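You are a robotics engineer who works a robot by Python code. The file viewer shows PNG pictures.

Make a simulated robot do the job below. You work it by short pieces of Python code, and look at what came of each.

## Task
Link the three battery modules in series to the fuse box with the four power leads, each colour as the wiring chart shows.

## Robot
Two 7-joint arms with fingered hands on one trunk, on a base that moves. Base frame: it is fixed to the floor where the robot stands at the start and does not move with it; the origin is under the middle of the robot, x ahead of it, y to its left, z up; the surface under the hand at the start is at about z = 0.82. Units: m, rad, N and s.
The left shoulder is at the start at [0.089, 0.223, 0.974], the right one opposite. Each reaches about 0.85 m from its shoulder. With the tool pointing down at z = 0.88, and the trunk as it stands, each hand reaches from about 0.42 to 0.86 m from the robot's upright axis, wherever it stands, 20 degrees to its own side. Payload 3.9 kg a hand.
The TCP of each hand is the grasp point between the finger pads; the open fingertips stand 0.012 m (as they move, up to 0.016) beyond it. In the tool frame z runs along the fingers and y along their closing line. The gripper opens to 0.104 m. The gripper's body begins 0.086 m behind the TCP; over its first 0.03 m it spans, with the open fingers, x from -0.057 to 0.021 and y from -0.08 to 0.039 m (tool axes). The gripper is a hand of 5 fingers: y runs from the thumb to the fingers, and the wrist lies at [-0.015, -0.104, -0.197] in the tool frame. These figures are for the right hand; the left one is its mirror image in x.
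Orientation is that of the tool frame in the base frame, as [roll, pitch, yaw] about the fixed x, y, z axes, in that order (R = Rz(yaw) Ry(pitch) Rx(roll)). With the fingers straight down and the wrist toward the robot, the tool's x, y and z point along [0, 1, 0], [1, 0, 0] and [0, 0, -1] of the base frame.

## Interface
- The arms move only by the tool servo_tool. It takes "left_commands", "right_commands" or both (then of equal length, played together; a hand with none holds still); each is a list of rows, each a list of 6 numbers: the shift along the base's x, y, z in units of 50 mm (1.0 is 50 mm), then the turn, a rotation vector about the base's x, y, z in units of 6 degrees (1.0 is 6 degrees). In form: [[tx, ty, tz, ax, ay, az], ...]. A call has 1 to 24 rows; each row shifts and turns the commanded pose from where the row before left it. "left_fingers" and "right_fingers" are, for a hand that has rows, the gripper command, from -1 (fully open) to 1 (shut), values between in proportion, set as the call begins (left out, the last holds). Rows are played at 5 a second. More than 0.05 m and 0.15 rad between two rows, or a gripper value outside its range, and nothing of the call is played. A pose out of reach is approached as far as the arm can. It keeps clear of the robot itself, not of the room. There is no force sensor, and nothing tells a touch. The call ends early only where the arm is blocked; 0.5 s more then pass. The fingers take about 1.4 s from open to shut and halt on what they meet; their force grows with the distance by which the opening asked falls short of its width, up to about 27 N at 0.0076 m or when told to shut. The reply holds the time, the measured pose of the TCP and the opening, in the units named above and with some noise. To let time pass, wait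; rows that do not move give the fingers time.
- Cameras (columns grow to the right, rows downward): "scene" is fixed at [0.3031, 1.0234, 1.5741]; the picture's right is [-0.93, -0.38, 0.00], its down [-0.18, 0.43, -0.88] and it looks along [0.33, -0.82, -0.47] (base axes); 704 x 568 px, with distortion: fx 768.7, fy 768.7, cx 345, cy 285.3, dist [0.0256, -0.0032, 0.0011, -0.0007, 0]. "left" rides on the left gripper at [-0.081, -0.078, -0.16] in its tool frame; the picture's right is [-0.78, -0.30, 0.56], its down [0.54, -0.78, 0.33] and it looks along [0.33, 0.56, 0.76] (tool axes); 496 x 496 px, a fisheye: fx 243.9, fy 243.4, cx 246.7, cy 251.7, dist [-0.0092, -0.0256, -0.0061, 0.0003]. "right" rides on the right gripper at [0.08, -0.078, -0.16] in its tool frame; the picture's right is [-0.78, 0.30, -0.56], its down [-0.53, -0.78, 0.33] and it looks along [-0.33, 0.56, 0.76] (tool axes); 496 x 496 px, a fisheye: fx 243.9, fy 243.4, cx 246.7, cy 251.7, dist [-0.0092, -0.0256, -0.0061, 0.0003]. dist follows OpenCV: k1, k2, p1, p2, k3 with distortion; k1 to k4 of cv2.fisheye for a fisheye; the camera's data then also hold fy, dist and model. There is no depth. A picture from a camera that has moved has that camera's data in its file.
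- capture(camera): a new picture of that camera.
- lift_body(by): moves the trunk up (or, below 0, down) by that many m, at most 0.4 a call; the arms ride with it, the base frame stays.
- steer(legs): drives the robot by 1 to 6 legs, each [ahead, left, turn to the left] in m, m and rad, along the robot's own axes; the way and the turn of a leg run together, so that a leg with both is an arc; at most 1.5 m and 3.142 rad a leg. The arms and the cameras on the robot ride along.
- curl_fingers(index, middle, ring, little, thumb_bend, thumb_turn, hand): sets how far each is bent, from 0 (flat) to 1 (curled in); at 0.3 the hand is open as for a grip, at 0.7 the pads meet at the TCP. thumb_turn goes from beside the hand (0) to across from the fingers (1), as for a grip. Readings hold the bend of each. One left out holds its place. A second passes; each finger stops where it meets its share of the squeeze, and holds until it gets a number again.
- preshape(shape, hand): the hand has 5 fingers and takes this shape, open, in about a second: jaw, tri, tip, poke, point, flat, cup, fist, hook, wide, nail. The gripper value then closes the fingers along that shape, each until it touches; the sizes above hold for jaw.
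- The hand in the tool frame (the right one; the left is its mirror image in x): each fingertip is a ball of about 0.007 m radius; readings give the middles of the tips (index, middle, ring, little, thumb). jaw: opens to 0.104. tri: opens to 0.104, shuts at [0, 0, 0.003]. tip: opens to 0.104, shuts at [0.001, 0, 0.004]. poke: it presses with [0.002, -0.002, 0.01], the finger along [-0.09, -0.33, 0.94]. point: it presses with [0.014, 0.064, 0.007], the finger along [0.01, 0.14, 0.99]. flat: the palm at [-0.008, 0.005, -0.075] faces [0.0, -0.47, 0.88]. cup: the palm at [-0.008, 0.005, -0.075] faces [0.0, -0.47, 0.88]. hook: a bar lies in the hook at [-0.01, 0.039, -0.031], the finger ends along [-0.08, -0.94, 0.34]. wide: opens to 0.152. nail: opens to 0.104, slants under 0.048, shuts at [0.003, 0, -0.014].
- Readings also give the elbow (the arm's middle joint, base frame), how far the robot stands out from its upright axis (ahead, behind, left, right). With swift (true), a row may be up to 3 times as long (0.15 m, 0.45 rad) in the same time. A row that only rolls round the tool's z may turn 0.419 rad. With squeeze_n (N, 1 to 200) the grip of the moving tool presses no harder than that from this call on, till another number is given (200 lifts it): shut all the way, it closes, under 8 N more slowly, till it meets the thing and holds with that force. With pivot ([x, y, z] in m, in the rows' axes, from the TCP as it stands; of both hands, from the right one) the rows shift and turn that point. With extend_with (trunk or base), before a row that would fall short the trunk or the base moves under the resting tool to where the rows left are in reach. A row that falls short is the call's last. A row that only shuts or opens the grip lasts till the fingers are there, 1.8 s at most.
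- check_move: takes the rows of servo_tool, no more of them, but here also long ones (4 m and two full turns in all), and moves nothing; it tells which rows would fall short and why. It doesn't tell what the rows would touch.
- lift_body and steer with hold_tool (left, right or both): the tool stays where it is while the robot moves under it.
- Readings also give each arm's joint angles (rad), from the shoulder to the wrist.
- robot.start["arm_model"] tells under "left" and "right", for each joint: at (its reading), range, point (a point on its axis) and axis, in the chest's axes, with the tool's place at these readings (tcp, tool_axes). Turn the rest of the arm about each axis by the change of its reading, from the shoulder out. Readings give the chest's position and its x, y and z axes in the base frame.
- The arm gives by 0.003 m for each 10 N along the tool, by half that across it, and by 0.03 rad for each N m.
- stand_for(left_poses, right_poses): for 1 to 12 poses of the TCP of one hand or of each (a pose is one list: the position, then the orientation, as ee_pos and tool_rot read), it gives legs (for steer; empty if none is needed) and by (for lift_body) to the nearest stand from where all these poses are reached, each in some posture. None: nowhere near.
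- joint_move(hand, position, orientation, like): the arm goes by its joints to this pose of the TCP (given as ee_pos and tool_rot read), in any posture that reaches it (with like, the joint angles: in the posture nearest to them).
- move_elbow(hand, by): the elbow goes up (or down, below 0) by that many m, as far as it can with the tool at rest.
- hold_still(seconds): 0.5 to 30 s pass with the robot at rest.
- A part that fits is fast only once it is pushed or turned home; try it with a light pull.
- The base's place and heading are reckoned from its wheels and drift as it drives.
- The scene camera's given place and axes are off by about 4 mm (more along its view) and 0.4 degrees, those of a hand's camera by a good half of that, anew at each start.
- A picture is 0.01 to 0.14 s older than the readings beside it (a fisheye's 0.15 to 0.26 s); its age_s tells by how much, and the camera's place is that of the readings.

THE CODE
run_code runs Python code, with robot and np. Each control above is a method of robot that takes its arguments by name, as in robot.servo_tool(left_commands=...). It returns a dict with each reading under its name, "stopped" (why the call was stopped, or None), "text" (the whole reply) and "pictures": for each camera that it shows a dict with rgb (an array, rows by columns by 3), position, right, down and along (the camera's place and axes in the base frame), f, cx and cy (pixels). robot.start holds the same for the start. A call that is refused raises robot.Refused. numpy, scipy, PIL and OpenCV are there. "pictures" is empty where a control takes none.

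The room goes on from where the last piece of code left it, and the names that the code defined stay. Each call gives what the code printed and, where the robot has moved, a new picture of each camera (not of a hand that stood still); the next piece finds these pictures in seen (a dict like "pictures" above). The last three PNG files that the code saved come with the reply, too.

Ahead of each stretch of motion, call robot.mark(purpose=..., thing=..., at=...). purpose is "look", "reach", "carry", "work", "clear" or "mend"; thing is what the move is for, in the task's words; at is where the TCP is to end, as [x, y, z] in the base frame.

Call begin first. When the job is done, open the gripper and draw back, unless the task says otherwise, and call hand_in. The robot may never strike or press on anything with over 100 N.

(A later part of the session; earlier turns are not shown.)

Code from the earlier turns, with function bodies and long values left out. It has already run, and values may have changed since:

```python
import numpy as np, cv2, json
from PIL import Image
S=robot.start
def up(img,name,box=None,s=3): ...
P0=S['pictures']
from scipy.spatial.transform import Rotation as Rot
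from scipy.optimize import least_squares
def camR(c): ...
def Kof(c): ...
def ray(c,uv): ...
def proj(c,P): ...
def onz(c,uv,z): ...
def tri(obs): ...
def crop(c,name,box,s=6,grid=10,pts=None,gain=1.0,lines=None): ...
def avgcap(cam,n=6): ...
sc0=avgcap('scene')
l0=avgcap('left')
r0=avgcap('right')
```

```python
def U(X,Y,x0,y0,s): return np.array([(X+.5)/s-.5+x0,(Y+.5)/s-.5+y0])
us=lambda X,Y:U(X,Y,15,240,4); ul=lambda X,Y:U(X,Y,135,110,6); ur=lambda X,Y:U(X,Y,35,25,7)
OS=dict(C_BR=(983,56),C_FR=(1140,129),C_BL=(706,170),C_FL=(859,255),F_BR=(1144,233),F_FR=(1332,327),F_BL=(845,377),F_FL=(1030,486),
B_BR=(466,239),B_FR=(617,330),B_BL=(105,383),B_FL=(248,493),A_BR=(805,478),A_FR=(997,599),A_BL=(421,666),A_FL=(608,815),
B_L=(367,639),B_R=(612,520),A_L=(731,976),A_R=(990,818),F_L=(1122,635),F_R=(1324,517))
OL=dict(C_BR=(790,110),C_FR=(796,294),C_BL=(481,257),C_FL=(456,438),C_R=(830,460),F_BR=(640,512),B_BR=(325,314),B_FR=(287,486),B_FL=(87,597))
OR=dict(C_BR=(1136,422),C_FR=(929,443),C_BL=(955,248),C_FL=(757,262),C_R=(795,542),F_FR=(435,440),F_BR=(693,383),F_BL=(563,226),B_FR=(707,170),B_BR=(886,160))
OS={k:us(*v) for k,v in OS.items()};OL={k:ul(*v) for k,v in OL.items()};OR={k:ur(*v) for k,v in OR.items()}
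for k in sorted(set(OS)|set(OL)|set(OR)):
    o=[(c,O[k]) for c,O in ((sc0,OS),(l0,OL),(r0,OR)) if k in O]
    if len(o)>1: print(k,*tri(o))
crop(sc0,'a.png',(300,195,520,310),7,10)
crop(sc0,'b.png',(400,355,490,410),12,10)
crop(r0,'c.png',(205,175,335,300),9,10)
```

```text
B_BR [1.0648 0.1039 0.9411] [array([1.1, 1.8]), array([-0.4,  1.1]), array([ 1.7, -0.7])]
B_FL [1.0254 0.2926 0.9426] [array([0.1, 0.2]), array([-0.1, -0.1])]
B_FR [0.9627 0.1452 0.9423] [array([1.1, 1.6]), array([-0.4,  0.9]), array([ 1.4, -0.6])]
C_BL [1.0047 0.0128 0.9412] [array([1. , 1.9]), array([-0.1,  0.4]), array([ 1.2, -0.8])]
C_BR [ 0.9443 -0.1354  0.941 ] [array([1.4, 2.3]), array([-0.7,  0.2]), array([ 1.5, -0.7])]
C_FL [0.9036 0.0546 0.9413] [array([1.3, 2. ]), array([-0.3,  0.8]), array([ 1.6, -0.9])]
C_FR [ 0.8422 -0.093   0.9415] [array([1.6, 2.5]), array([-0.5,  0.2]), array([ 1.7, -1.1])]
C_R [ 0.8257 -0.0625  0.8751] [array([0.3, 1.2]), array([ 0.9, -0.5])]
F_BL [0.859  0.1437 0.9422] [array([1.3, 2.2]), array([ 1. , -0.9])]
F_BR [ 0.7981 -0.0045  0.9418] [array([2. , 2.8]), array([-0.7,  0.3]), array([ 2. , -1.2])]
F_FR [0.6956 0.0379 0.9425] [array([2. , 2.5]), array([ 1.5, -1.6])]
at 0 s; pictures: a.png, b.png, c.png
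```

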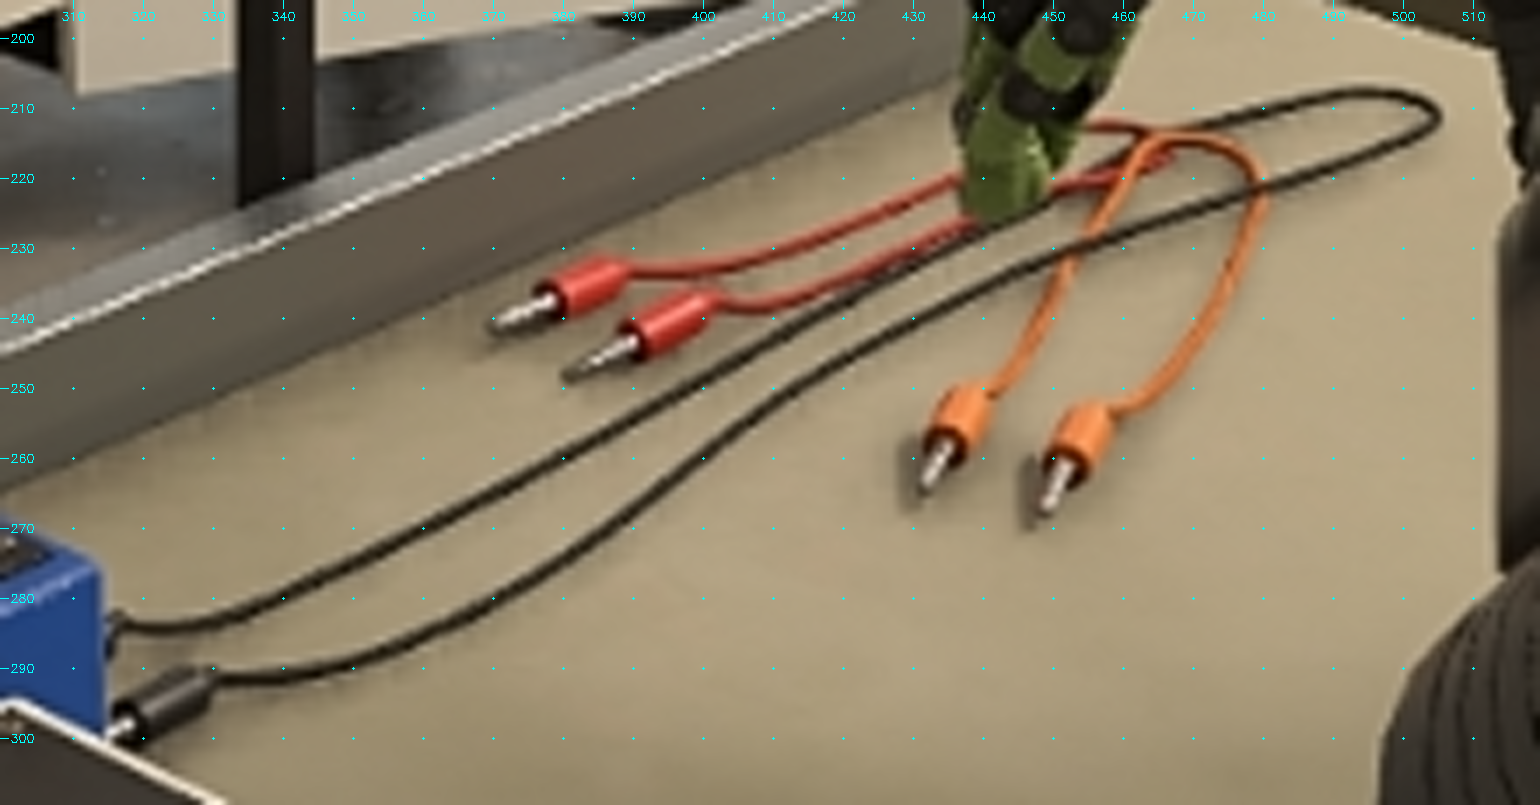

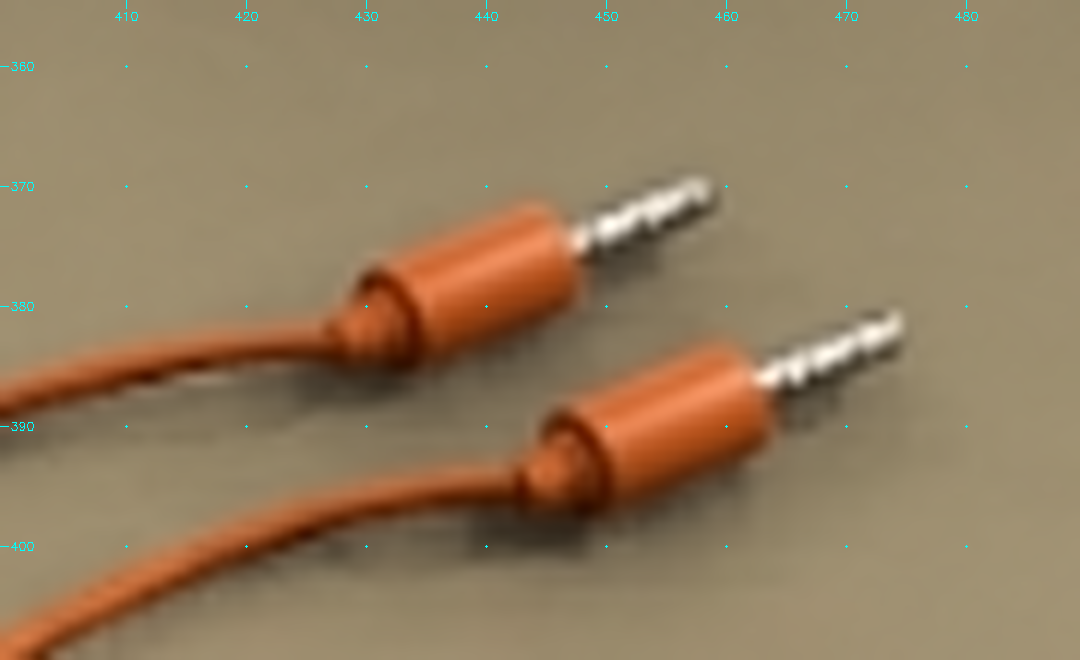

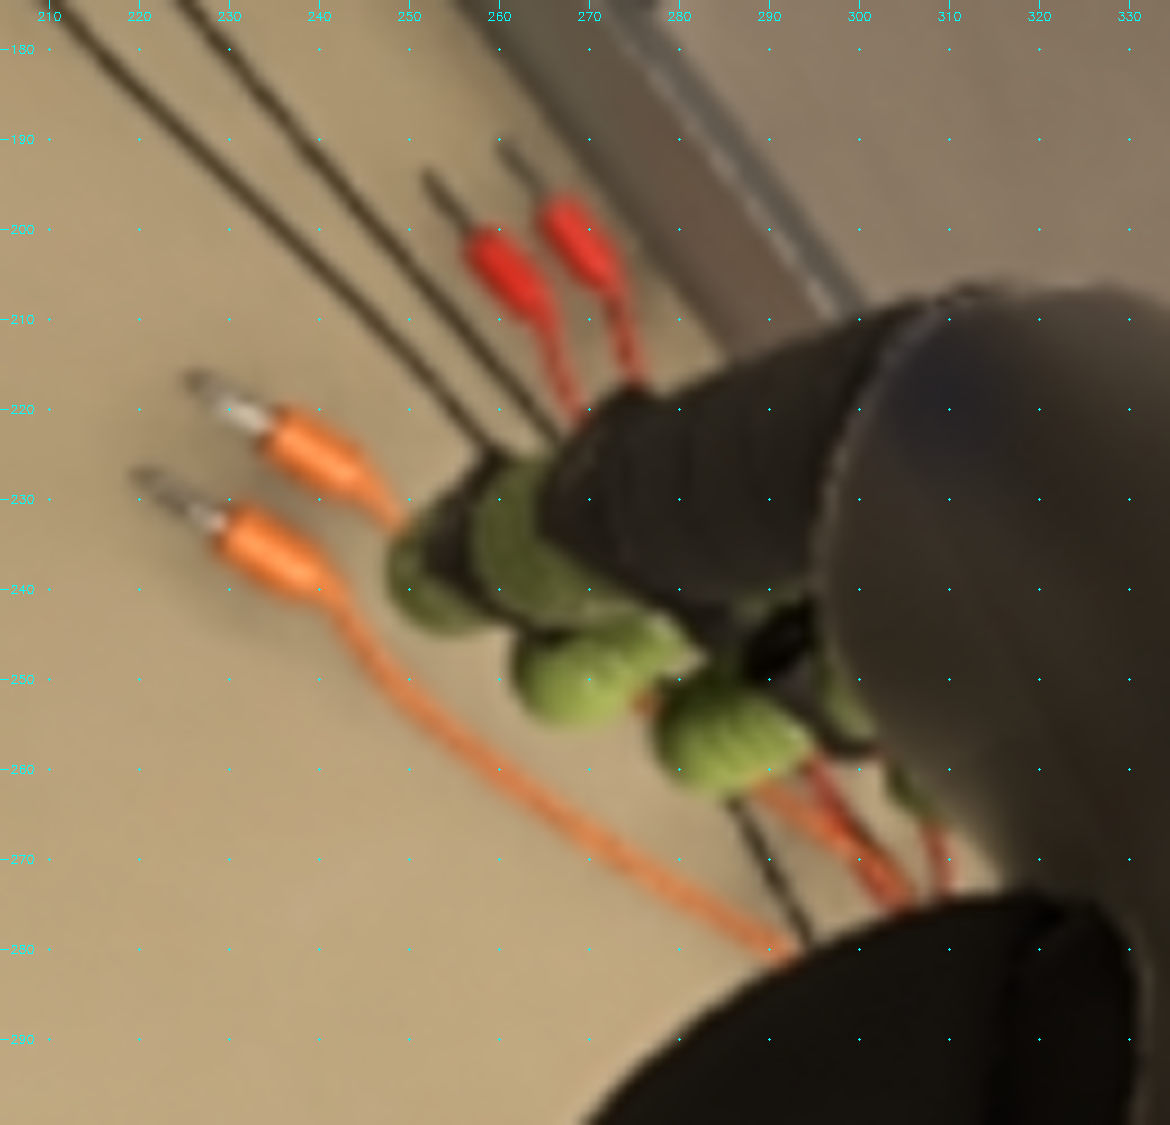

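```python
def adj(c,d):
    c=dict(c); R=camR(c); R2=R@Rot.from_rotvec(d[3:6]).as_matrix()
    c['position']=c['position']+R@d[:3]; c['right'],c['down'],c['along']=R2.T; return c
BN='ABCF'
def boxpt(par,k):
    b,f=k.split('_'); i=BN.index(b); x,y,a=par[3*i:3*i+3]
    sx,sy,zt,hd,so,zs=par[12:18]
    loc={'BR':(sx,-sy,zt),'FR':(-sx,-sy,zt),'BL':(sx,sy,zt),'FL':(-sx,sy,zt),'L':(-hd,so,zs),'R':(-hd,-so,zs)}[f]
    return np.array([x+np.cos(a)*loc[0]-np.sin(a)*loc[1],y+np.sin(a)*loc[0]+np.cos(a)*loc[1],loc[2]])
def res(p):
    r=[]
    for j,(c,O,w) in enumerate(((sc0,OS,.3),(l0,OL,.4),(r0,OR,.4))):
        d=p[18+6*j:24+6*j]; cc=adj(c,d)
        for k,uv in O.items(): r+=list((proj(cc,boxpt(p,k))-uv)/w)
        sp,sr=((.003,.005) if j==0 else (.0015,.003))
        r+=list(d[:3]/sp)+list(d[3:]/sr)
    return np.array(r)
p0=np.r_[[.85,.3,-.39],[1.04,.2,-.39],[.92,-.04,-.39],[.78,.09,-.39],.055,.08,.941,.068,.055,.875,np.zeros(18)]
s=least_squares(res,p0); BP=s.x
print(BP[:12].reshape(4,3),np.degrees(BP[2:12:3]),BP[12:18],BP[18:].reshape(3,6),np.sqrt(np.mean(s.fun**2)))
sc1=adj(sc0,BP[18:24]); l1=adj(l0,BP[24:30]); r1=adj(r0,BP[30:36])
for b in BN:
    print(b,boxpt(BP,b+'_L'),boxpt(BP,b+'_R'))
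# plugs
u2=lambda X,Y:U(X,Y,400,355,12); u3=lambda X,Y:U(X,Y,300,195,7); u4=lambda X,Y:U(X,Y,205,175,9)
print('o1 tip',tri([(sc1,u2(708,188)),(l1,ul(1220,1176)),(r1,ur(233,1044))]))
print('o2 tip',tri([(sc1,u2(903,323)),(l1,ul(1200,1308)),(r1,ur(124,1079))]))
print('o1 front',tri([(sc1,u2(555,250)),(l1,ul(1133,1170)),(r1,ur(220,983))]))
print('o1 rear',tri([(sc1,u2(388,317)),(l1,ul(1045,1161)),(r1,ur(214,908))]))
print('o1 cable',tri([(sc1,u2(335,340)),(l1,ul(1022,1158))]))
print('o2 front',tri([(sc1,u2(742,388)),(l1,ul(1112,1296)),(r1,ur(116,1017))]))
print('o2 rear',tri([(sc1,u2(575,460)),(l1,ul(1021,1281)),(r1,ur(111,938))]))
print('o3 tip',tri([(sc1,u3(921,496)),(r1,u4(188,377))]))
print('o4 tip',tri([(sc1,u3(1041,518)),(r1,u4(134,472))]))
print('r1 tip',tri([(sc1,u3(489,328)),(r1,u4(501,145))]))
print('r2 tip',tri([(sc1,u3(563,377)),(r1,u4(425,174))]))
print('k1 tip',tri([(l1,ul(1050,257)),(r1,ur(1068,702))]))
print('k2 tip',tri([(l1,ul(1062,317)),(r1,ur(1003,714))]))
print('F corner',tri([(sc1,us(1393,572)),(l1,ul(850,948)),(r1,ur(358,713))]))
print('C corner',tri([(l1,ul(980,485)),(r1,ur(817,686))]))
```

```text
[[ 0.8156  0.304  -0.3968]
 [ 1.0409  0.1969 -0.3896]
 [ 0.9198 -0.0409 -0.395 ]
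 [ 0.7755  0.0893 -0.3944]] [-22.7358 -22.3202 -22.6308 -22.6001] [0.0549 0.0798 0.9413 0.075  0.0549 0.8714] [[ 0.0007  0.001  -0.0001 -0.0031  0.0039  0.0054]
 [ 0.0001  0.001   0.     -0.0027  0.0015 -0.0014]
 [ 0.001  -0.0007  0.0002  0.0003  0.0021  0.0019]] 0.5375580065386443
A [0.7677 0.3836 0.8714] [0.7253 0.2824 0.8714]
B [0.9923 0.2761 0.8714] [0.9507 0.1746 0.8714]
C [0.8716 0.0385 0.8714] [ 0.8294 -0.0627  0.8714]
F [0.7273 0.1688 0.8714] [0.6852 0.0675 0.8714]
o1 tip (array([ 0.528 , -0.0555,  0.8299]), [array([-0.1,  0. ]), array([0.2, 0.4]), array([ 0.2, -0.2])])
o2 tip (array([ 0.4943, -0.0325,  0.8305]), [array([0. , 0.1]), array([0.1, 0.1]), array([ 0.1, -0.1])])
o1 front (array([ 0.5437, -0.0321,  0.8298]), [array([0.1, 0.3]), array([0.5, 0.3]), array([ 0.2, -0.6])])
o1 rear (array([ 0.5615, -0.007 ,  0.8314]), [array([-0.4, -0.3]), array([ 0., -0.]), array([-0.2,  0.2])])
o1 cable (array([ 0.5665, -0.0001,  0.8303]), [array([-0.1, -0. ]), array([0. , 0.1])])
o2 front (array([ 0.5108, -0.0093,  0.8298]), [array([0.2, 0.4]), array([0.5, 0.1]), array([ 0.2, -0.6])])
o2 rear (array([0.5289, 0.0164, 0.8319]), [array([-0.6, -0.3]), array([0.1, 0.3]), array([-0.1,  0.2])])
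o3 tip (array([ 0.6849, -0.4328,  0.8247]), [array([-0.1, -0.1]), array([-0.1,  0.1])])
o4 tip (array([ 0.6461, -0.4313,  0.8248]), [array([-0., -0.]), array([-0.,  0.])])
r1 tip (array([ 0.8492, -0.4925,  0.8278]), [array([0.1, 0.3]), array([ 0.2, -0.1])])
r2 tip (array([ 0.8165, -0.473 ,  0.8245]), [array([0.1, 0.1]), array([ 0.1, -0.1])])
k1 tip (array([ 0.8976, -0.1878,  0.827 ]), [array([0.1, 0.2]), array([ 0.1, -0.1])])
k2 tip (array([ 0.859 , -0.1733,  0.8317]), [array([0. , 0.1]), array([ 0.1, -0.1])])
F corner (array([0.6709, 0.0279, 0.8229]), [array([-0.5, -0.4]), array([0.1, 0.2]), array([-0.1,  0.2])])
C corner (array([ 0.8168, -0.1036,  0.8236]), [array([-0. , -0.2]), array([-0.1,  0.1])])
at 0 s; pictures: none, as the robot has not moved
```

```python
YAW=np.radians(-22.6); Nv=np.array([np.cos(YAW),np.sin(YAW),0]); Tv=np.array([-np.sin(YAW),np.cos(YAW),0]); Zv=np.array([0,0,1.])
RT=np.stack([Nv,Tv,Zv],1)
toT=lambda p:np.array(p)@RT
frT=lambda p:np.array(p)@RT.T
def ortho(c,z,n0,n1,t0,t1,ppm=1000,grid=0.1,name=None,gain=1):
    # table frame view: up = n, left = t
    H=int((n1-n0)*ppm);W=int((t1-t0)*ppm)
    jj,ii=np.meshgrid(np.arange(W),np.arange(H))
    P=np.stack([n1-ii/ppm,t1-jj/ppm,np.full(ii.shape,z)],-1).reshape(-1,3)
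    uv=proj(c,frT(P)).reshape(H,W,2).astype(np.float32)
    im=cv2.remap(c['rgb'].astype(np.float32),uv[...,0],uv[...,1],cv2.INTER_CUBIC)
    im=255*(np.clip(im,0,255)/255)**(1/gain)
    im=np.ascontiguousarray(im.astype(np.uint8))
    if grid:
        ns=np.arange(np.ceil(n0/grid),np.floor(n1/grid)+1)*grid; ts=np.arange(np.ceil(t0/grid),np.floor(t1/grid)+1)*grid
        for n in ns:
            cv2.putText(im,'%.2f'%n,(2,int((n1-n)*ppm)+4),0,0.45,(0,255,255),1)
            for t in ts: cv2.drawMarker(im,(int(round((t1-t)*ppm)),int(round((n1-n)*ppm))),(0,255,255),cv2.MARKER_CROSS,5,1)
        for t in ts: cv2.putText(im,'%.2f'%t,(int((t1-t)*ppm)-16,14),0,0.45,(0,255,255),1)
    if name: Image.fromarray(im).save(name)
    return im
ortho(sc1,0.823,0.25,1.15,-0.8,0.85,name='a.png')
ortho(l1,0.823,0.25,1.15,-0.8,0.85,name='b.png')
ortho(r1,0.823,0.25,1.15,-0.8,0.85,name='c.png')
for i,b in enumerate(BN): print(b,toT([BP[3*i],BP[3*i+1],0]))
```

```text
A [0.6362 0.5941 0.    ]
B [0.8853 0.5818 0.    ]
C [0.8649 0.3157 0.    ]
F [0.6816 0.3805 0.    ]
at 0 s; pictures: a.png, b.png, c.png
```

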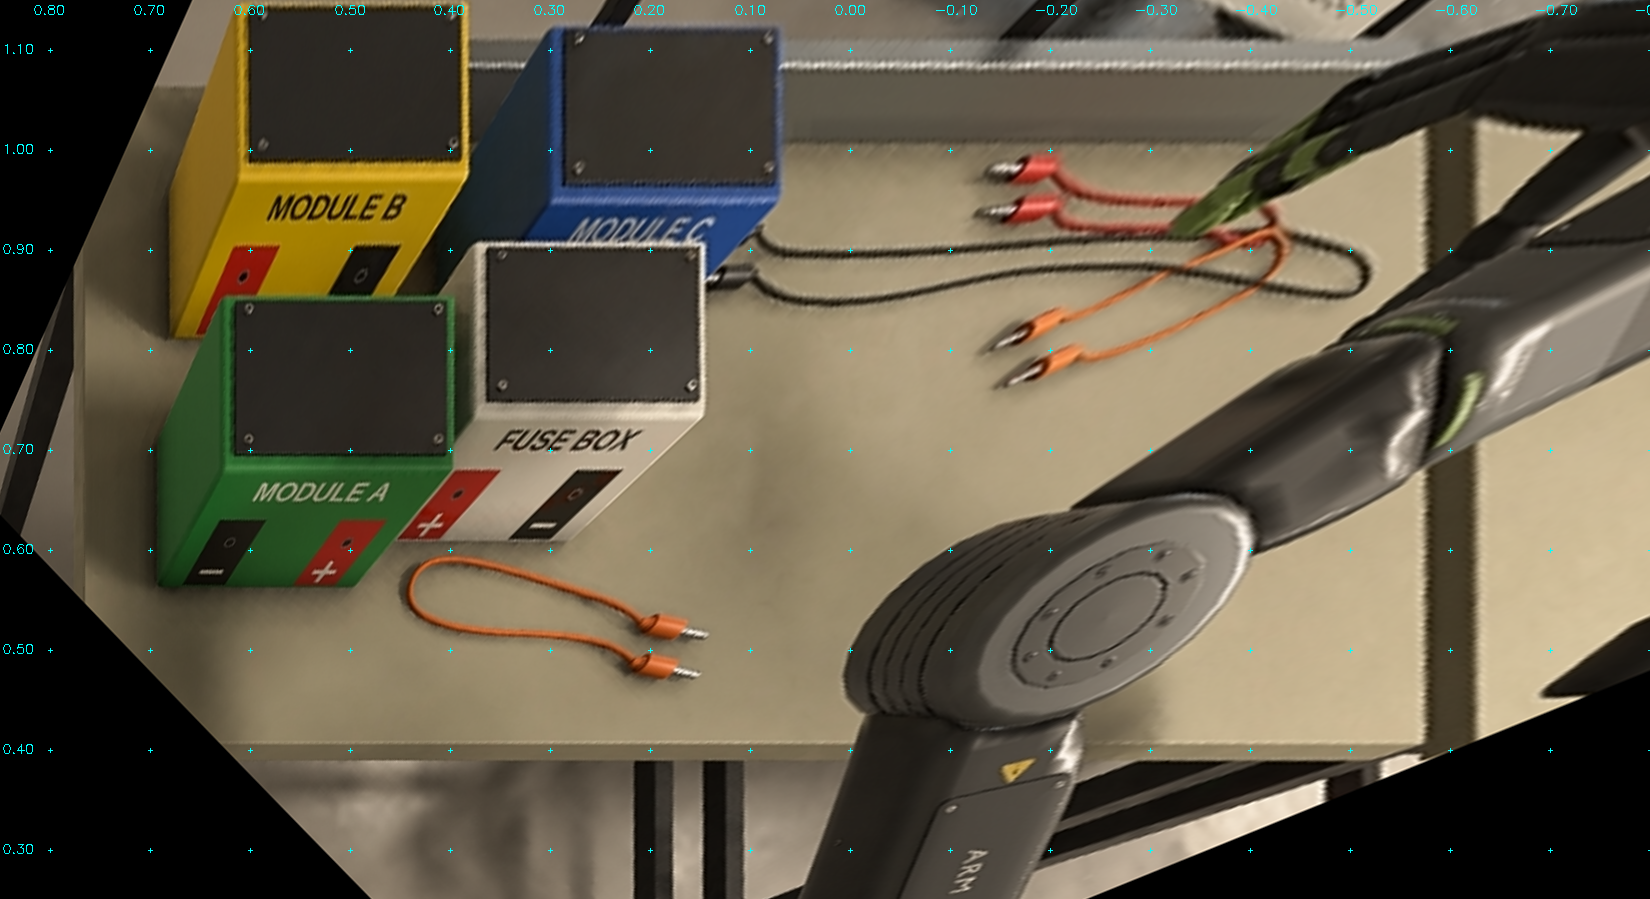

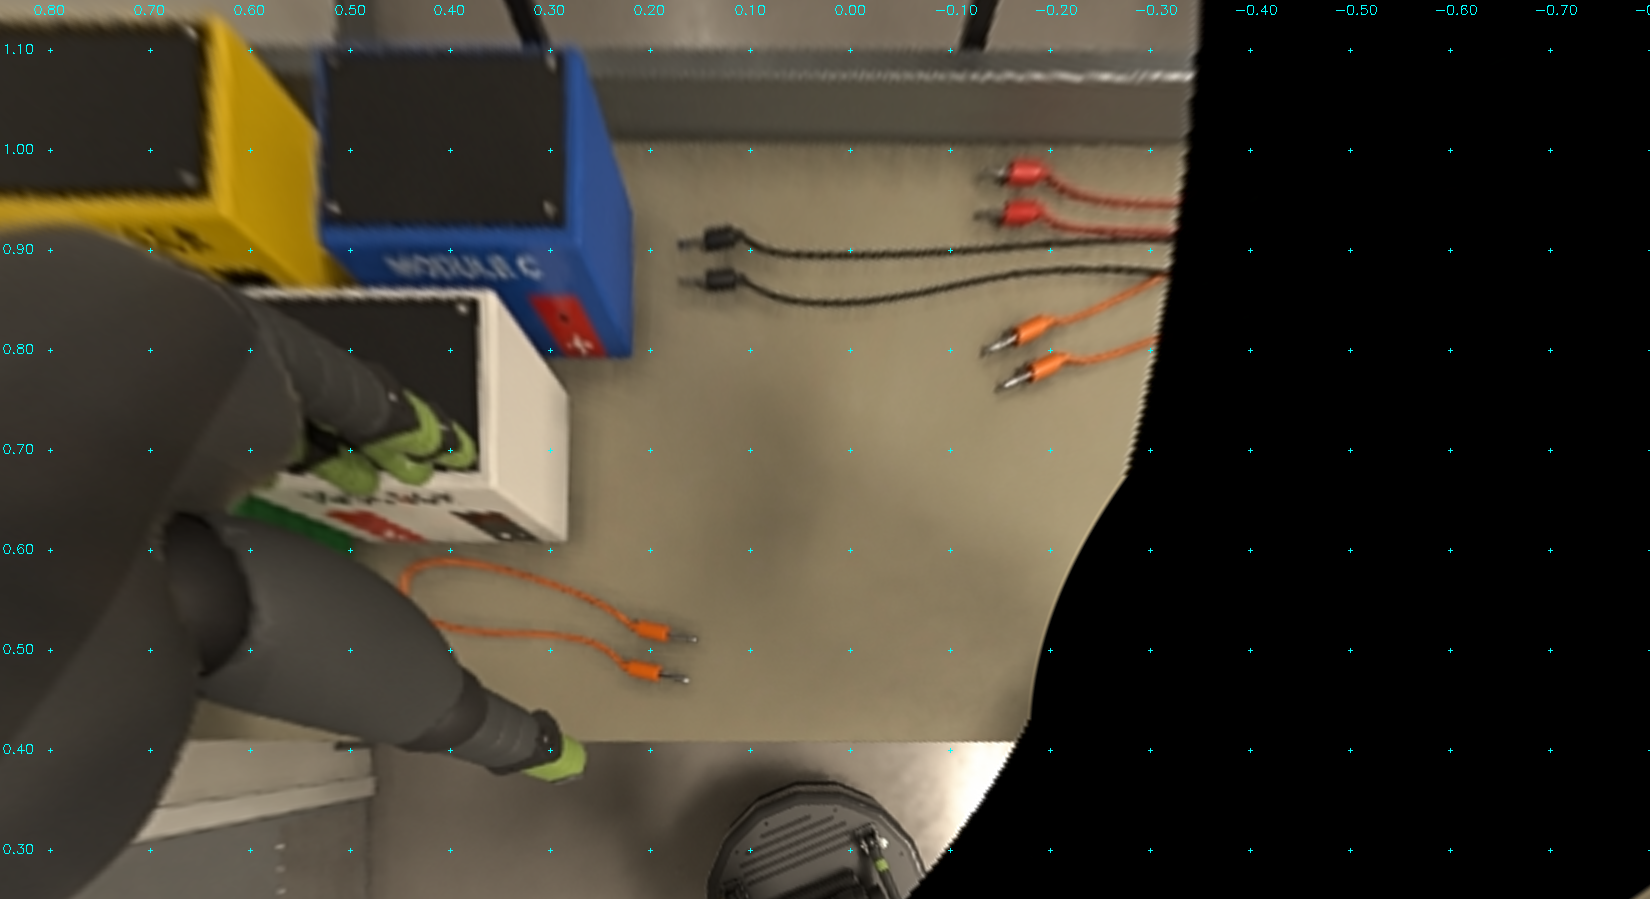

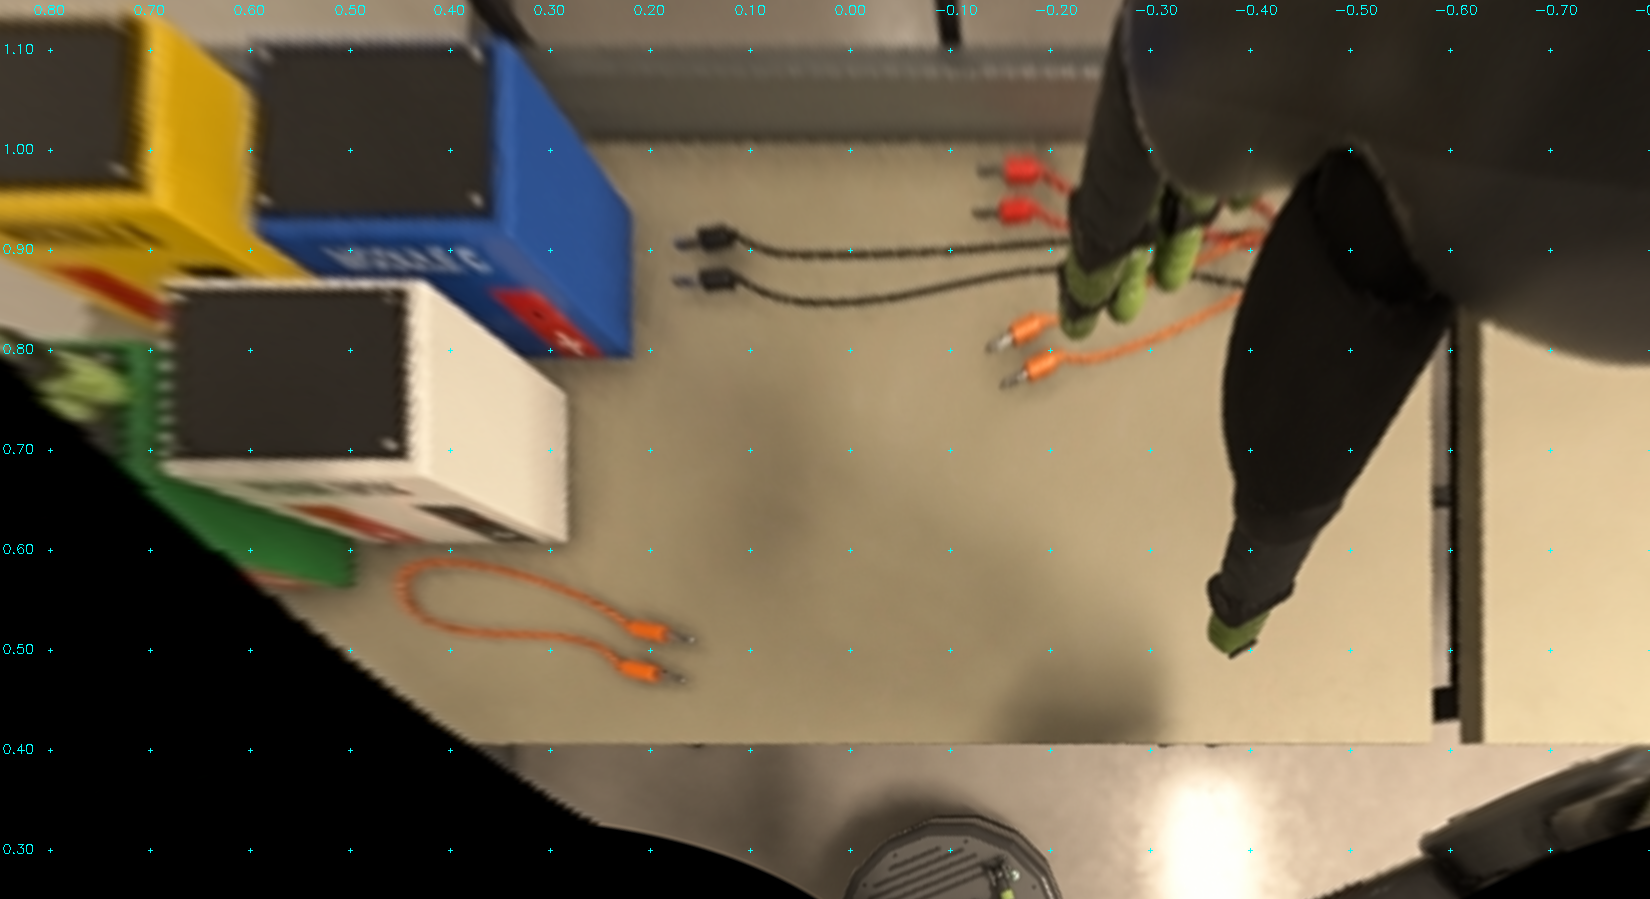

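```python
AM=S['arm_model']
def rv(v): 
    th=np.linalg.norm(v)
    if th<1e-12: return np.eye(3)
    k=v/th; K=np.array([[0,-k[2],k[1]],[k[2],0,-k[0]],[-k[1],k[0],0]])
    return np.eye(3)+np.sin(th)*K+(1-np.cos(th))*K@K
def lg(R): return Rot.from_matrix(R).as_rotvec()
def rpy(r): return Rot.from_euler('xyz',r).as_matrix()
def torpy(R): return Rot.from_matrix(R).as_euler('xyz')
MOD={}
for h in ('left','right'):
    m=AM[h]; ax=np.array(m['axis']); ax/=np.linalg.norm(ax,axis=1)[:,None]
    Rt=np.array(m['tool_axes']).T; u,_,vt=np.linalg.svd(Rt)
    MOD[h]=dict(at=np.array(m['at']),rng=np.array(m['range']),pt=np.array(m['point']),ax=ax,tcp=np.array(m['tcp']),R=u@vt)
def fk(h,q):
    m=MOD[h]; R=np.eye(3); t=np.zeros(3); P=[];A=[]
    for i in range(7):
        P.append(R@m['pt'][i]+t); A.append(R@m['ax'][i])
        Ri=rv(m['ax'][i]*(q[i]-m['at'][i])); t=t+R@(m['pt'][i]-Ri@m['pt'][i]); R=R@Ri
    return R@m['tcp']+t,R@m['R'],np.array(P),np.array(A)
def ik(h,p,R,q0,it=60,mar=0.05):
    m=MOD[h]; q=np.array(q0,float); lo=m['rng'][:,0]+mar; hi=m['rng'][:,1]-mar
    for _ in range(it):
        pp,RR,P,A=fk(h,q); e=np.r_[p-pp,0.25*lg(R@RR.T)]
        if np.linalg.norm(e)<3e-4: break
        J=np.vstack([np.cross(A,pp-P).T,0.25*A.T]); free=np.ones(7,bool)
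        for _2 in range(3):
            Jf=J*free; dq=Jf.T@np.linalg.solve(Jf@Jf.T+1e-4*np.eye(6),e)
            bad=((q<=lo)&(dq<0))|((q>=hi)&(dq>0))
            if not (bad&free).any(): break
            free&=~bad
        dq*=min(1,0.4/max(abs(dq).max(),1e-9)); q=np.clip(q+dq,lo,hi)
    return q,np.linalg.norm(e)
for h in ('left','right'):
    Cp=np.array(S['chest position']);CR=np.array(S['chest axes']).T
    p,R,P,A=fk(h,S[h+'_joint angles']); print(Cp+CR@p,S[h+'_ee_pos'],(Cp+P@CR.T))
    print('tool frame',(P-p)@R, A[6]@R)
    p,R,P,A=fk(h,np.zeros(7)); print('zero',p,R,P,A)
def grip(h,d,lean=0,roll=0):
    # tool rotation with the index side along horizontal direction d, leaning back by lean deg
    d=np.array(d,float); d[2]=0; d/=np.linalg.norm(d); f=np.radians(lean)
    xi=d*np.cos(f)+Zv*np.sin(f); z=-Zv*np.cos(f)+d*np.sin(f)
    x=xi if h=='right' else -xi
    R=np.stack([x,np.cross(z,x),z],1)
    return rv(d*np.radians(roll))@R
pose=lambda p,R:[float(v) for v in np.r_[p,torpy(R)]]
socks={'A-':(0.52,0.649),'A+':(0.52,0.539),'B+':(0.81,0.637),'B-':(0.81,0.527),'C-':(0.79,0.371),'C+':(0.79,0.261),'F+':(0.565,0.435),'F-':(0.565,0.325)}
for h in ('left','right'):
    L=[pose(frT([n-0.015,t,0.871]),grip(h,Nv,12)) for n,t in socks.values()]
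    print(h,robot.stand_for(**{h+'_poses':L}))
L=[pose(frT([n,t,0.83]),grip('right',Tv,12)) for n,t in [(0.98,-0.17),(0.78,-0.19),(0.87,0.13),(0.91,0.13)]]
print(robot.stand_for(right_poses=L))
```

```text
[ 0.5    -0.0328  1.1188] [0.5017, -0.0363, 1.118] [[ 0.0883  0.1551  0.9734]
 [ 0.0882  0.2246  0.9735]
 [ 0.174   0.2311  1.021 ]
 [ 0.3704  0.2287  1.1412]
 [ 0.3905  0.1536  1.202 ]
 [ 0.3953 -0.0176  1.3158]
 [ 0.4285 -0.0176  1.272 ]]
tool frame [[ 0.1881 -0.4119  0.1447]
 [ 0.2576 -0.4119  0.1446]
 [ 0.264  -0.3261  0.0972]
 [ 0.2615 -0.1295 -0.0228]
 [ 0.1863 -0.1094 -0.0835]
 [ 0.015  -0.1045 -0.1972]
 [ 0.0151 -0.0713 -0.1533]] [ 0.     -0.6019 -0.7986]
zero [ 0.0046  0.2083 -0.8506] [[ 0.0008  0.7997 -0.6003]
 [ 1.     -0.0019 -0.0012]
 [-0.0021 -0.6003 -0.7997]] [[ 0.0381  0.1556 -0.0001]
 [ 0.0382  0.2251 -0.0002]
 [ 0.0384  0.2249 -0.0985]
 [ 0.0589  0.2244 -0.3278]
 [ 0.0391  0.2242 -0.4246]
 [ 0.0395  0.2238 -0.6302]
 [ 0.0396  0.2237 -0.6852]] [[-0.0006 -1.      0.002 ]
 [ 1.     -0.0006  0.002 ]
 [-0.002   0.002   1.    ]
 [-0.0007 -1.      0.0021]
 [-0.0019  0.0021  1.    ]
 [-0.0007 -1.      0.0021]
 [-0.0019  0.0021  1.    ]]
[ 0.3623 -0.3916  1.1397] [0.3648, -0.3954, 1.1381] [[ 0.0882 -0.152   0.9734]
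 [ 0.0883 -0.2215  0.9734]
 [ 0.1022 -0.3147  1.0013]
 [ 0.1426 -0.5259  1.0836]
 [ 0.1822 -0.4996  1.1703]
 [ 0.2578 -0.4059  1.337 ]
 [ 0.2909 -0.4061  1.2931]]
tool frame [[ 0.24   -0.2743  0.1655]
 [ 0.1705 -0.2742  0.1656]
 [ 0.0772 -0.2603  0.138 ]
 [-0.1342 -0.2196  0.0564]
 [-0.1082 -0.18   -0.0304]
 [-0.0149 -0.1044 -0.1973]
 [-0.015  -0.0713 -0.1534]] [-0.      0.6018  0.7986]
zero [ 0.0042 -0.2077 -0.85  ] [[ 0.0006  0.7999 -0.6002]
 [ 1.     -0.0017 -0.0013]
 [-0.002  -0.6002 -0.7999]] [[ 0.0379 -0.1515  0.0005]
 [ 0.0378 -0.221   0.0006]
 [ 0.0381 -0.2212 -0.0977]
 [ 0.0585 -0.2217 -0.327 ]
 [ 0.0387 -0.2218 -0.4239]
 [ 0.0391 -0.2222 -0.6295]
 [ 0.0393 -0.2224 -0.6845]] [[-0.0006 -1.      0.002 ]
 [-1.      0.0006 -0.0019]
 [ 0.002  -0.0021 -1.    ]
 [-0.0006 -1.      0.002 ]
 [ 0.0021 -0.002  -1.    ]
 [-0.0006 -1.      0.0021]
 [ 0.0021 -0.0021 -1.    ]]
left {'stopped': None, 'text': 'legs: [[0.225, 0.0, 0.0], [0.0, 0.0, -0.262]]\nby: 0.0', 'legs': [[0.225, 0.0, 0.0], [0.0, 0.0, -0.262]], 'by': 0.0, 'pictures': {}}
right {'stopped': None, 'text': 'legs: [[0.3, 0.45, 0.0], [0.0, 0.0, 0.524]]\nby: -0.1', 'legs': [[0.3, 0.45, 0.0], [0.0, 0.0, 0.524]], 'by': -0.1, 'pictures': {}}
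{'stopped': None, 'text': 'legs: [[0.225, -0.075, 0.0]]\nby: 0.0', 'legs': [[0.225, -0.075, 0.0]], 'by': 0.0, 'pictures': {}}
at 0 s; pictures: scene
```

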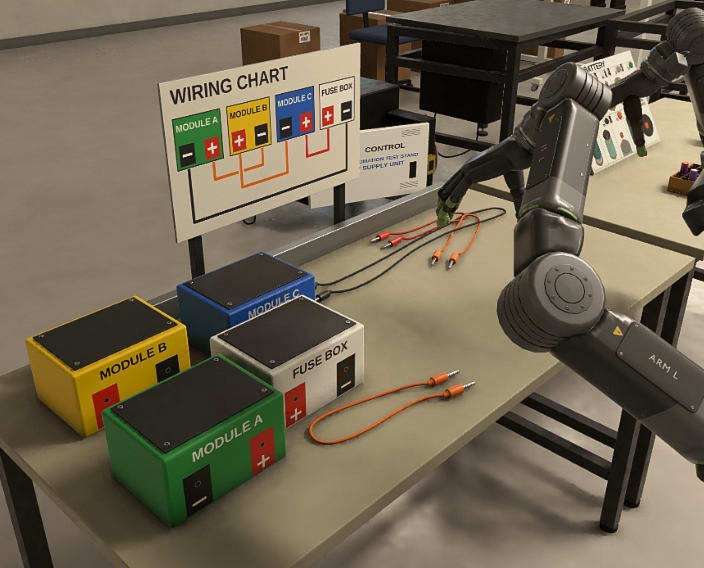

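```python
import time
def chestT(n0,t0,psi,z,x=0.03,pitch=8):
    Rb=RT@rv(Zv*np.radians(psi)); return frT([n0,t0,0])+Rb@np.array([x,0,z]),Rb@rv(np.array([0,np.radians(pitch),0]))
def allik(h,p,R,C,ns=36):
    # analytic-ish: sample swivel through numeric ik from seeds
    Cp,CR=C; pc=CR.T@(p-Cp); Rc=CR.T@R; m=MOD[h]; out=[]
    rs=np.random.RandomState(0)
    for i in range(ns):
        q0=np.array([rs.uniform(0,2.2),rs.uniform(0,1.5),rs.uniform(-1.5,0.5),rs.uniform(.6,2.2),rs.uniform(-2,2),rs.uniform(-1.8,1.8),rs.uniform(-2.5,2.5)])
        q,e=ik(h,pc,Rc,q0,it=30)
        if e<1e-3:
            mar=np.minimum(q-m['rng'][:,0],m['rng'][:,1]-q).min(); out.append((mar,q))
    out.sort(key=lambda a:-a[0]); return out
Rdef=lambda h,yaw=0:rv(Zv*np.radians(yaw))@np.stack([Tv,Nv,-Zv],1)
tasks=[('pullA','left',(0.66,0.58,0.91),Rdef('left')),('o1','left',(0.517,0.195,0.83),grip('left',frT([-.17,-1,0]),12)),('o2','left',(0.478,0.205,0.83),grip('left',frT([-.17,-1,0]),12)),
('A+','left',(0.47,0.539,0.871),grip('left',Nv,12)),('B-','left',(0.795,0.527,0.871),grip('left',Nv,12)),('B-up','left',(0.75,0.527,0.98),grip('left',Nv,12)),('pullF','left',(0.60,0.37,0.91),Rdef('left'))]
for n0,t0,z in [(0.12,0.2,1.1),(0.12,0.2,1.2),(0.15,0.25,1.25)]:
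    C=chestT(n0,t0,0,z); print('stand',n0,t0,z)
    for nm,h,p,R in tasks:
        o=allik(h,frT(p),R,C,10)
        print('  ',nm,[(round(a,2),np.round(q,1)) for a,q in o[:2]])
```

```text
stand 0.12 0.2 1.1
   pullA [(np.float64(0.52), array([ 1.9,  1.3, -1.7,  1.9, -1.9,  1. , -2.5])), (np.float64(0.45), array([ 0.8,  0.9, -0.2,  1.9,  0.9, -1.6,  0.4]))]
   o1 [(np.float64(0.21), array([ 1. ,  0.4, -1.2,  2.3,  0.5, -1.7,  1.4])), (np.float64(0.21), array([ 0.8,  0.3, -1. ,  2.3,  0.3, -1.8,  1.1]))]
   o2 [(np.float64(0.08), array([ 0.9,  0.4, -1.2,  2.4,  0.4, -1.8,  1.4])), (np.float64(0.08), array([ 1.1,  0.5, -1.3,  2.4,  0.5, -1.7,  1.5]))]
   A+ []
   B- [(np.float64(0.23), array([ 1.1, -0.1,  0.1,  1.1, -0.8, -1.8,  1.3])), (np.float64(0.19), array([ 1.1, -0.2,  0.4,  1.1, -1. , -1.7,  1.2]))]
   B-up [(np.float64(0.14), array([ 1.2, -0.3,  0.4,  1.4, -1.2, -1.8,  1. ])), (np.float64(0.11), array([ 1.3, -0.3,  0.4,  1.4, -1.2, -1.8,  0.9]))]
   pullF [(np.float64(0.27), array([ 2.2,  0.8, -2.1,  2.2, -2.1,  1.2, -1.6])), (np.float64(0.24), array([ 1.2,  0.8, -0.9,  2.2, -2.3,  1.8, -2. ]))]
stand 0.12 0.2 1.2
   pullA [(np.float64(0.65), array([ 1.6,  1.3, -1.7,  1.8, -2.1,  0.8, -2.4])), (np.float64(0.64), array([ 0.5,  0.9, -0.1,  1.8,  0.8, -1.4,  0.3]))]
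   o1 [(np.float64(0.35), array([ 0.4,  0.3, -0.9,  2.2,  0.1, -1.5,  0.9])), (np.float64(0.35), array([ 0.3,  0.1, -0.7,  2.2, -0. , -1.5,  0.7]))]
   o2 [(np.float64(0.24), array([ 0.5,  0.4, -1.1,  2.3,  0.1, -1.5,  1.1])), (np.float64(0.24), array([ 0.2,  0.3, -0.8,  2.3, -0. , -1.5,  0.8]))]
   A+ [(np.float64(0.1), array([ 0.1, -0.3,  0.2,  2.4, -0.9, -1.8,  1. ])), (np.float64(0.09), array([ 0.1, -0.3,  0.2,  2.4, -0.9, -1.7,  0.9]))]
   B- [(np.float64(0.36), array([ 1.4,  0.5, -1.4,  1. ,  0.6, -1.7,  2.2])), (np.float64(0.36), array([ 1. , -0. ,  0.1,  1. , -0.7, -1.6,  1.5]))]
   B-up [(np.float64(0.14), array([ 1. , -0.3,  0.3,  1.4, -1.1, -1.7,  1.1])), (np.float64(0.14), array([ 1.6,  0.7, -1.5,  1.4,  0.9, -1.9,  2.3]))]
   pullF [(np.float64(0.31), array([ 0.7,  0.6, -0.7,  2.2,  0.4, -1.7,  0.9])), (np.float64(0.31), array([ 1.9,  0.8, -2.1,  2.2, -2.4,  1.1, -1.5]))]
stand 0.15 0.25 1.25
   pullA [(np.float64(0.55), array([ 0.3,  0.8, -0.2,  2. ,  0.6, -1.3,  0.4])), (np.float64(0.55), array([ 0.3,  0.6, -0.1,  2. ,  0.5, -1.4,  0.3]))]
   o1 [(np.float64(0.49), array([ 0.2,  0.1, -0.9,  2. , -0.2, -1.4,  0.8])), (np.float64(0.49), array([ 0.4,  0.2, -1.1,  2. , -0.1, -1.4,  1. ]))]
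   o2 [(np.float64(0.39), array([ 0. ,  0.1, -0.9,  2.1, -0.3, -1.4,  0.7])), (np.float64(0.39), array([ 0.4,  0.3, -1.2,  2.1, -0.1, -1.5,  1.2]))]
   A+ [(np.float64(0.13), array([-0.2, -0.3, -0. ,  2.4, -0.9, -1.7,  1.3])), (np.float64(0.13), array([-0.2, -0.2, -0.1,  2.4, -0.9, -1.7,  1.3]))]
   B- [(np.float64(0.34), array([ 1.3,  0.4, -1.4,  1.1,  0.6, -1.7,  2.4])), (np.float64(0.28), array([ 0.8, -0.1,  0. ,  1.1, -0.8, -1.6,  1.6]))]
   B-up [(np.float64(0.17), array([ 1.6,  0.6, -1.6,  1.5,  0.9, -1.8,  2.5])), (np.float64(0.13), array([ 0.8, -0.2,  0. ,  1.5, -0.9, -1.9,  1.3]))]
   pullF [(np.float64(0.31), array([ 0.6,  0.5, -0.8,  2.2,  0.2, -1.7,  0.9])), (np.float64(0.3), array([ 0.4,  0.4, -0.6,  2.2,  0.1, -1.7,  0.7]))]
at 0 s; pictures: none, as the robot has not moved
```

```python
E0=np.array([0.0206,0,-0.3274]); W0=np.array([0.0012,0,-0.6297])
def aik(h,p,R,C,sw=np.radians(np.arange(-180,180,5.))):
    sg=1 if h=='left' else -1; Cp,CR=C; pc=CR.T@(p-Cp); Rc=CR.T@R
    R0=np.array([[0,.8,-.6],[1,0,0],[0,-.6,-.8]]); s=np.array([0.038,0.223*sg,0])
    W=pc+Rc@np.array([0.015*sg,-0.1044,-0.1972]); d=W-s; D=np.linalg.norm(d)
    qs=np.linspace(0.14,2.6,200); f=W0-E0
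    wx=E0[0]+f[0]*np.cos(qs)-f[2]*np.sin(qs); wz=E0[2]+f[0]*np.sin(qs)+f[2]*np.cos(qs); Ds=np.hypot(wx,wz)
    if D>Ds[0] or D<Ds[-1]: return None
    q4=np.interp(-D,-Ds,qs); R4=rv(np.array([0,-q4,0])); w=E0+R4@f; a=w/np.linalg.norm(w)
    e=E0-a*(E0@a); e/=np.linalg.norm(e); A=np.stack([a,e,np.cross(a,e)],1)
    u=d/D; v=-Zv+u*u[2]; v/=np.linalg.norm(v); v2=np.cross(u,v)
    ee=np.cos(sw)[:,None]*v+np.sin(sw)[:,None]*v2*sg
    Ru=np.stack([np.broadcast_to(u,ee.shape),ee,np.cross(u,ee)],2)@A.T
    e1=Rot.from_matrix(Ru).as_euler('YXZ'); Rw=np.transpose(Ru@R4,(0,2,1))@Rc@R0.T
    e2=Rot.from_matrix(Rw).as_euler('ZYZ')
    q=np.c_[-e1[:,0],sg*e1[:,1],sg*e1[:,2],np.full(len(sw),q4),sg*e2[:,0],-e2[:,1],sg*e2[:,2]]
    rng=MOD[h]['rng']; mar=np.minimum(q-rng[:,0],rng[:,1]-q); 
    elb=Cp+(s+Ru@E0)@CR.T; elc=s+Ru@E0
    sc=np.minimum(mar.min(1),(elc[:,1]*sg-0.17)*4+np.maximum(elc[:,0]-0.15,0)*4)
    return q,sc,elb
def best(h,p,R,C):
    o=aik(h,p,R,C)
    if o is None: return -1,None,None
    i=np.argmax(o[1]); return o[1][i],o[0][i],o[2][i]
C0=(np.array(S['chest position']),np.array(S['chest axes']).T)
for h in ('left','right'):
    q,sc,el=aik(h,np.array(S[h+'_ee_pos']),rpy(S[h+'_tool_rot']),C0); i=np.argmin(np.linalg.norm(el-S[h+'_elbow'],axis=1)); print(q[i],S[h+'_joint angles'])
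def scan(tasks,ns,ts,psis,zs,top=8):
    out=[]
    for n0 in ns:
      for t0 in ts:
        for psi in psis:
          for z in zs:
            C=chestT(n0,t0,psi,z); sc=[best(h,frT(p),R,C)[0] for nm,h,p,R in tasks]
            out.append((min(sc),n0,t0,psi,z,sc))
    out.sort(key=lambda a:-a[0]); print([t[0] for t in tasks])
    for o in out[:top]: print(np.round(o[:5],2),np.round(o[5],2))
scan(tasks,[0.05,0.1,0.15,0.2],[0,0.05,0.1,0.15,0.2],[0,11,22],[1.15,1.2,1.25],12)
```

```text
[ 2.3525  0.0597 -1.0552  1.3237  1.2842 -2.0163  1.1654] [2.358, 0.066, -1.063, 1.335, 1.295, -2.012, 1.171]
[ 2.935   1.2487 -1.514   1.7134  1.7899 -2.0173  0.5175] [2.958, 1.248, -1.536, 1.721, 1.799, -2.012, 0.525]
['pullA', 'o1', 'o2', 'A+', 'B-', 'B-up', 'pullF']
[0.29 0.1  0.1  0.   1.25] [1.04 0.4  0.29 0.33 0.62 0.55 0.46]
[ 0.28  0.15  0.1  11.    1.25] [0.99 0.39 0.28 0.3  0.71 0.56 0.43]
[0.28 0.1  0.05 0.   1.25] [1.2  0.38 0.28 0.41 0.48 0.63 0.51]
[ 0.27  0.15  0.   11.    1.25] [1.15 0.37 0.27 0.47 0.38 0.66 0.54]
[ 0.27  0.2   0.1  22.    1.25] [0.97 0.37 0.27 0.29 0.57 0.54 0.41]
[ 0.26  0.15  0.05 11.    1.25] [1.14 0.37 0.26 0.38 0.6  0.6  0.48]
[ 0.26  0.2   0.   22.    1.25] [1.18 0.36 0.26 0.46 0.47 0.66 0.52]
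[0.25 0.1  0.15 0.   1.25] [0.91 0.44 0.33 0.25 0.69 0.53 0.44]
[ 0.25  0.2   0.05 22.    1.25] [1.12 0.35 0.25 0.36 0.6  0.61 0.46]
[ 0.24  0.2   0.15 22.    1.25] [0.85 0.42 0.31 0.24 0.51 0.52 0.4 ]
[ 0.24  0.15  0.15 22.    1.15] [0.96 0.38 0.24 0.24 0.35 0.51 0.49]
[0.24 0.05 0.15 0.   1.15] [1.03 0.41 0.27 0.26 0.24 0.48 0.54]
at 0 s; pictures: none, as the robot has not moved
```

```python
ST={'r':S}
def keep(r):
    ST['r']=r
    if r.get('stopped'): print('STOPPED',r['stopped'])
    return r
def cur(h): 
    r=ST['r']; return np.array(r[h+'_ee_pos']),rpy(r[h+'_tool_rot'])
def chest(): 
    r=ST['r']; return np.array(r['chest position']),np.array(r['chest axes']).T
def leg_to(n0,t0,psi):
    x,y,hd=ST['r']['robot x, y, heading']; g=frT([n0,t0,0])[:2]-[x,y]; th=YAW+np.radians(psi)-hd
    g=rv(-Zv*hd)[:2,:2]@g
    M=np.eye(2) if abs(th)<1e-4 else np.array([[np.sin(th),-(1-np.cos(th))],[1-np.cos(th),np.sin(th)]])/th
    a=np.linalg.solve(M,g); return [float(a[0]),float(a[1]),float(th)]
robot.mark(purpose='reach',thing='module A',at=[float(v) for v in frT([0.6,0.064,1.118])])
r=keep(robot.lift_body(by=0.25,hold_tool='both')); print(r['text'])
L=leg_to(0.1,0.1,0); print(L)
r=keep(robot.steer(legs=[L])); print(r['text'])
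```

```text
t: 4.4
left_ee_pos: [0.5029, -0.0351, 1.1162]
left_tool_rot: [-3.14, 0.0, 1.574]
left_gripper_width: 0.1036
left_shape: jaw
left_bend: [0.3, 0.3, 0.3, 0.3, 0.3, 0.97]
left_fingertips: [[-0.0054, 0.0584, 0.0024], [0.0106, 0.0585, 0.0039], [0.0275, 0.0602, -0.0002], [0.0437, 0.0577, -0.0192], [0.0003, -0.059, 0.0022]]
left_joint angles: [1.639, 0.216, -1.428, 1.634, 1.005, -1.609, 1.365]
left_elbow: [0.3344, 0.2729, 1.2676]
right_ee_pos: [0.3641, -0.3941, 1.1367]
right_tool_rot: [-3.138, -0.001, 1.57]
right_gripper_width: 0.1036
right_shape: jaw
right_bend: [0.3, 0.3, 0.3, 0.3, 0.3, 0.97]
right_fingertips: [[0.0063, 0.0571, 0.0039], [-0.0106, 0.0589, 0.0033], [-0.0279, 0.06, -0.0011], [-0.0432, 0.0564, -0.0194], [-0.0006, -0.0583, 0.0016]]
right_joint angles: [2.421, 1.649, -2.039, 2.197, 1.4, -1.365, 0.569]
right_elbow: [0.0124, -0.552, 1.2331]
trunk travel left (down, up): [-0.36, 0.032]
robot x, y, heading: [-0.0011, -0.0002, -0.0]
stands out: [0.578, 0.328, 0.332, 0.621]
chest position: [-0.0278, -0.0031, 1.2437]
chest axes: [[1.0, 0.0, -0.0058], [0.0, 1.0, 0.002], [0.0058, -0.002, 1.0]]
[0.11946854901785448, 0.07939219614083756, -0.3944444109507185]
t: 6.2
left_ee_pos: [0.5782, -0.1742, 1.118]
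left_tool_rot: [3.141, -0.004, 1.178]
left_gripper_width: 0.1036
left_shape: jaw
left_bend: [0.3, 0.3, 0.3, 0.3, 0.3, 0.97]
left_fingertips: [[-0.0054, 0.0584, 0.0024], [0.0106, 0.0585, 0.0039], [0.0275, 0.0602, -0.0002], [0.0437, 0.0577, -0.0192], [0.0003, -0.059, 0.0022]]
left_joint angles: [1.641, 0.213, -1.426, 1.634, 1.007, -1.611, 1.367]
left_elbow: [0.5442, 0.1795, 1.2714]
right_ee_pos: [0.3131, -0.4533, 1.138]
right_tool_rot: [3.141, -0.003, 1.177]
right_gripper_width: 0.1036
right_shape: jaw
right_bend: [0.3, 0.3, 0.3, 0.3, 0.3, 0.97]
right_fingertips: [[0.0063, 0.0571, 0.0039], [-0.0106, 0.0589, 0.0033], [-0.0279, 0.06, -0.0011], [-0.0432, 0.0564, -0.0194], [-0.0006, -0.0583, 0.0016]]
right_joint angles: [2.424, 1.653, -2.035, 2.197, 1.401, -1.368, 0.567]
right_elbow: [-0.0671, -0.4596, 1.2329]
trunk travel left (down, up): [-0.358, 0.034]
robot x, y, heading: [0.1301, 0.0529, -0.392]
stands out: [0.576, 0.329, 0.329, 0.622]
chest position: [0.1025, 0.0596, 1.2437]
chest axes: [[0.9238, -0.3829, -0.0042], [0.3829, 0.9238, 0.0032], [0.0027, -0.0045, 1.0]]
at 6 s; pictures: scene, right, left
```

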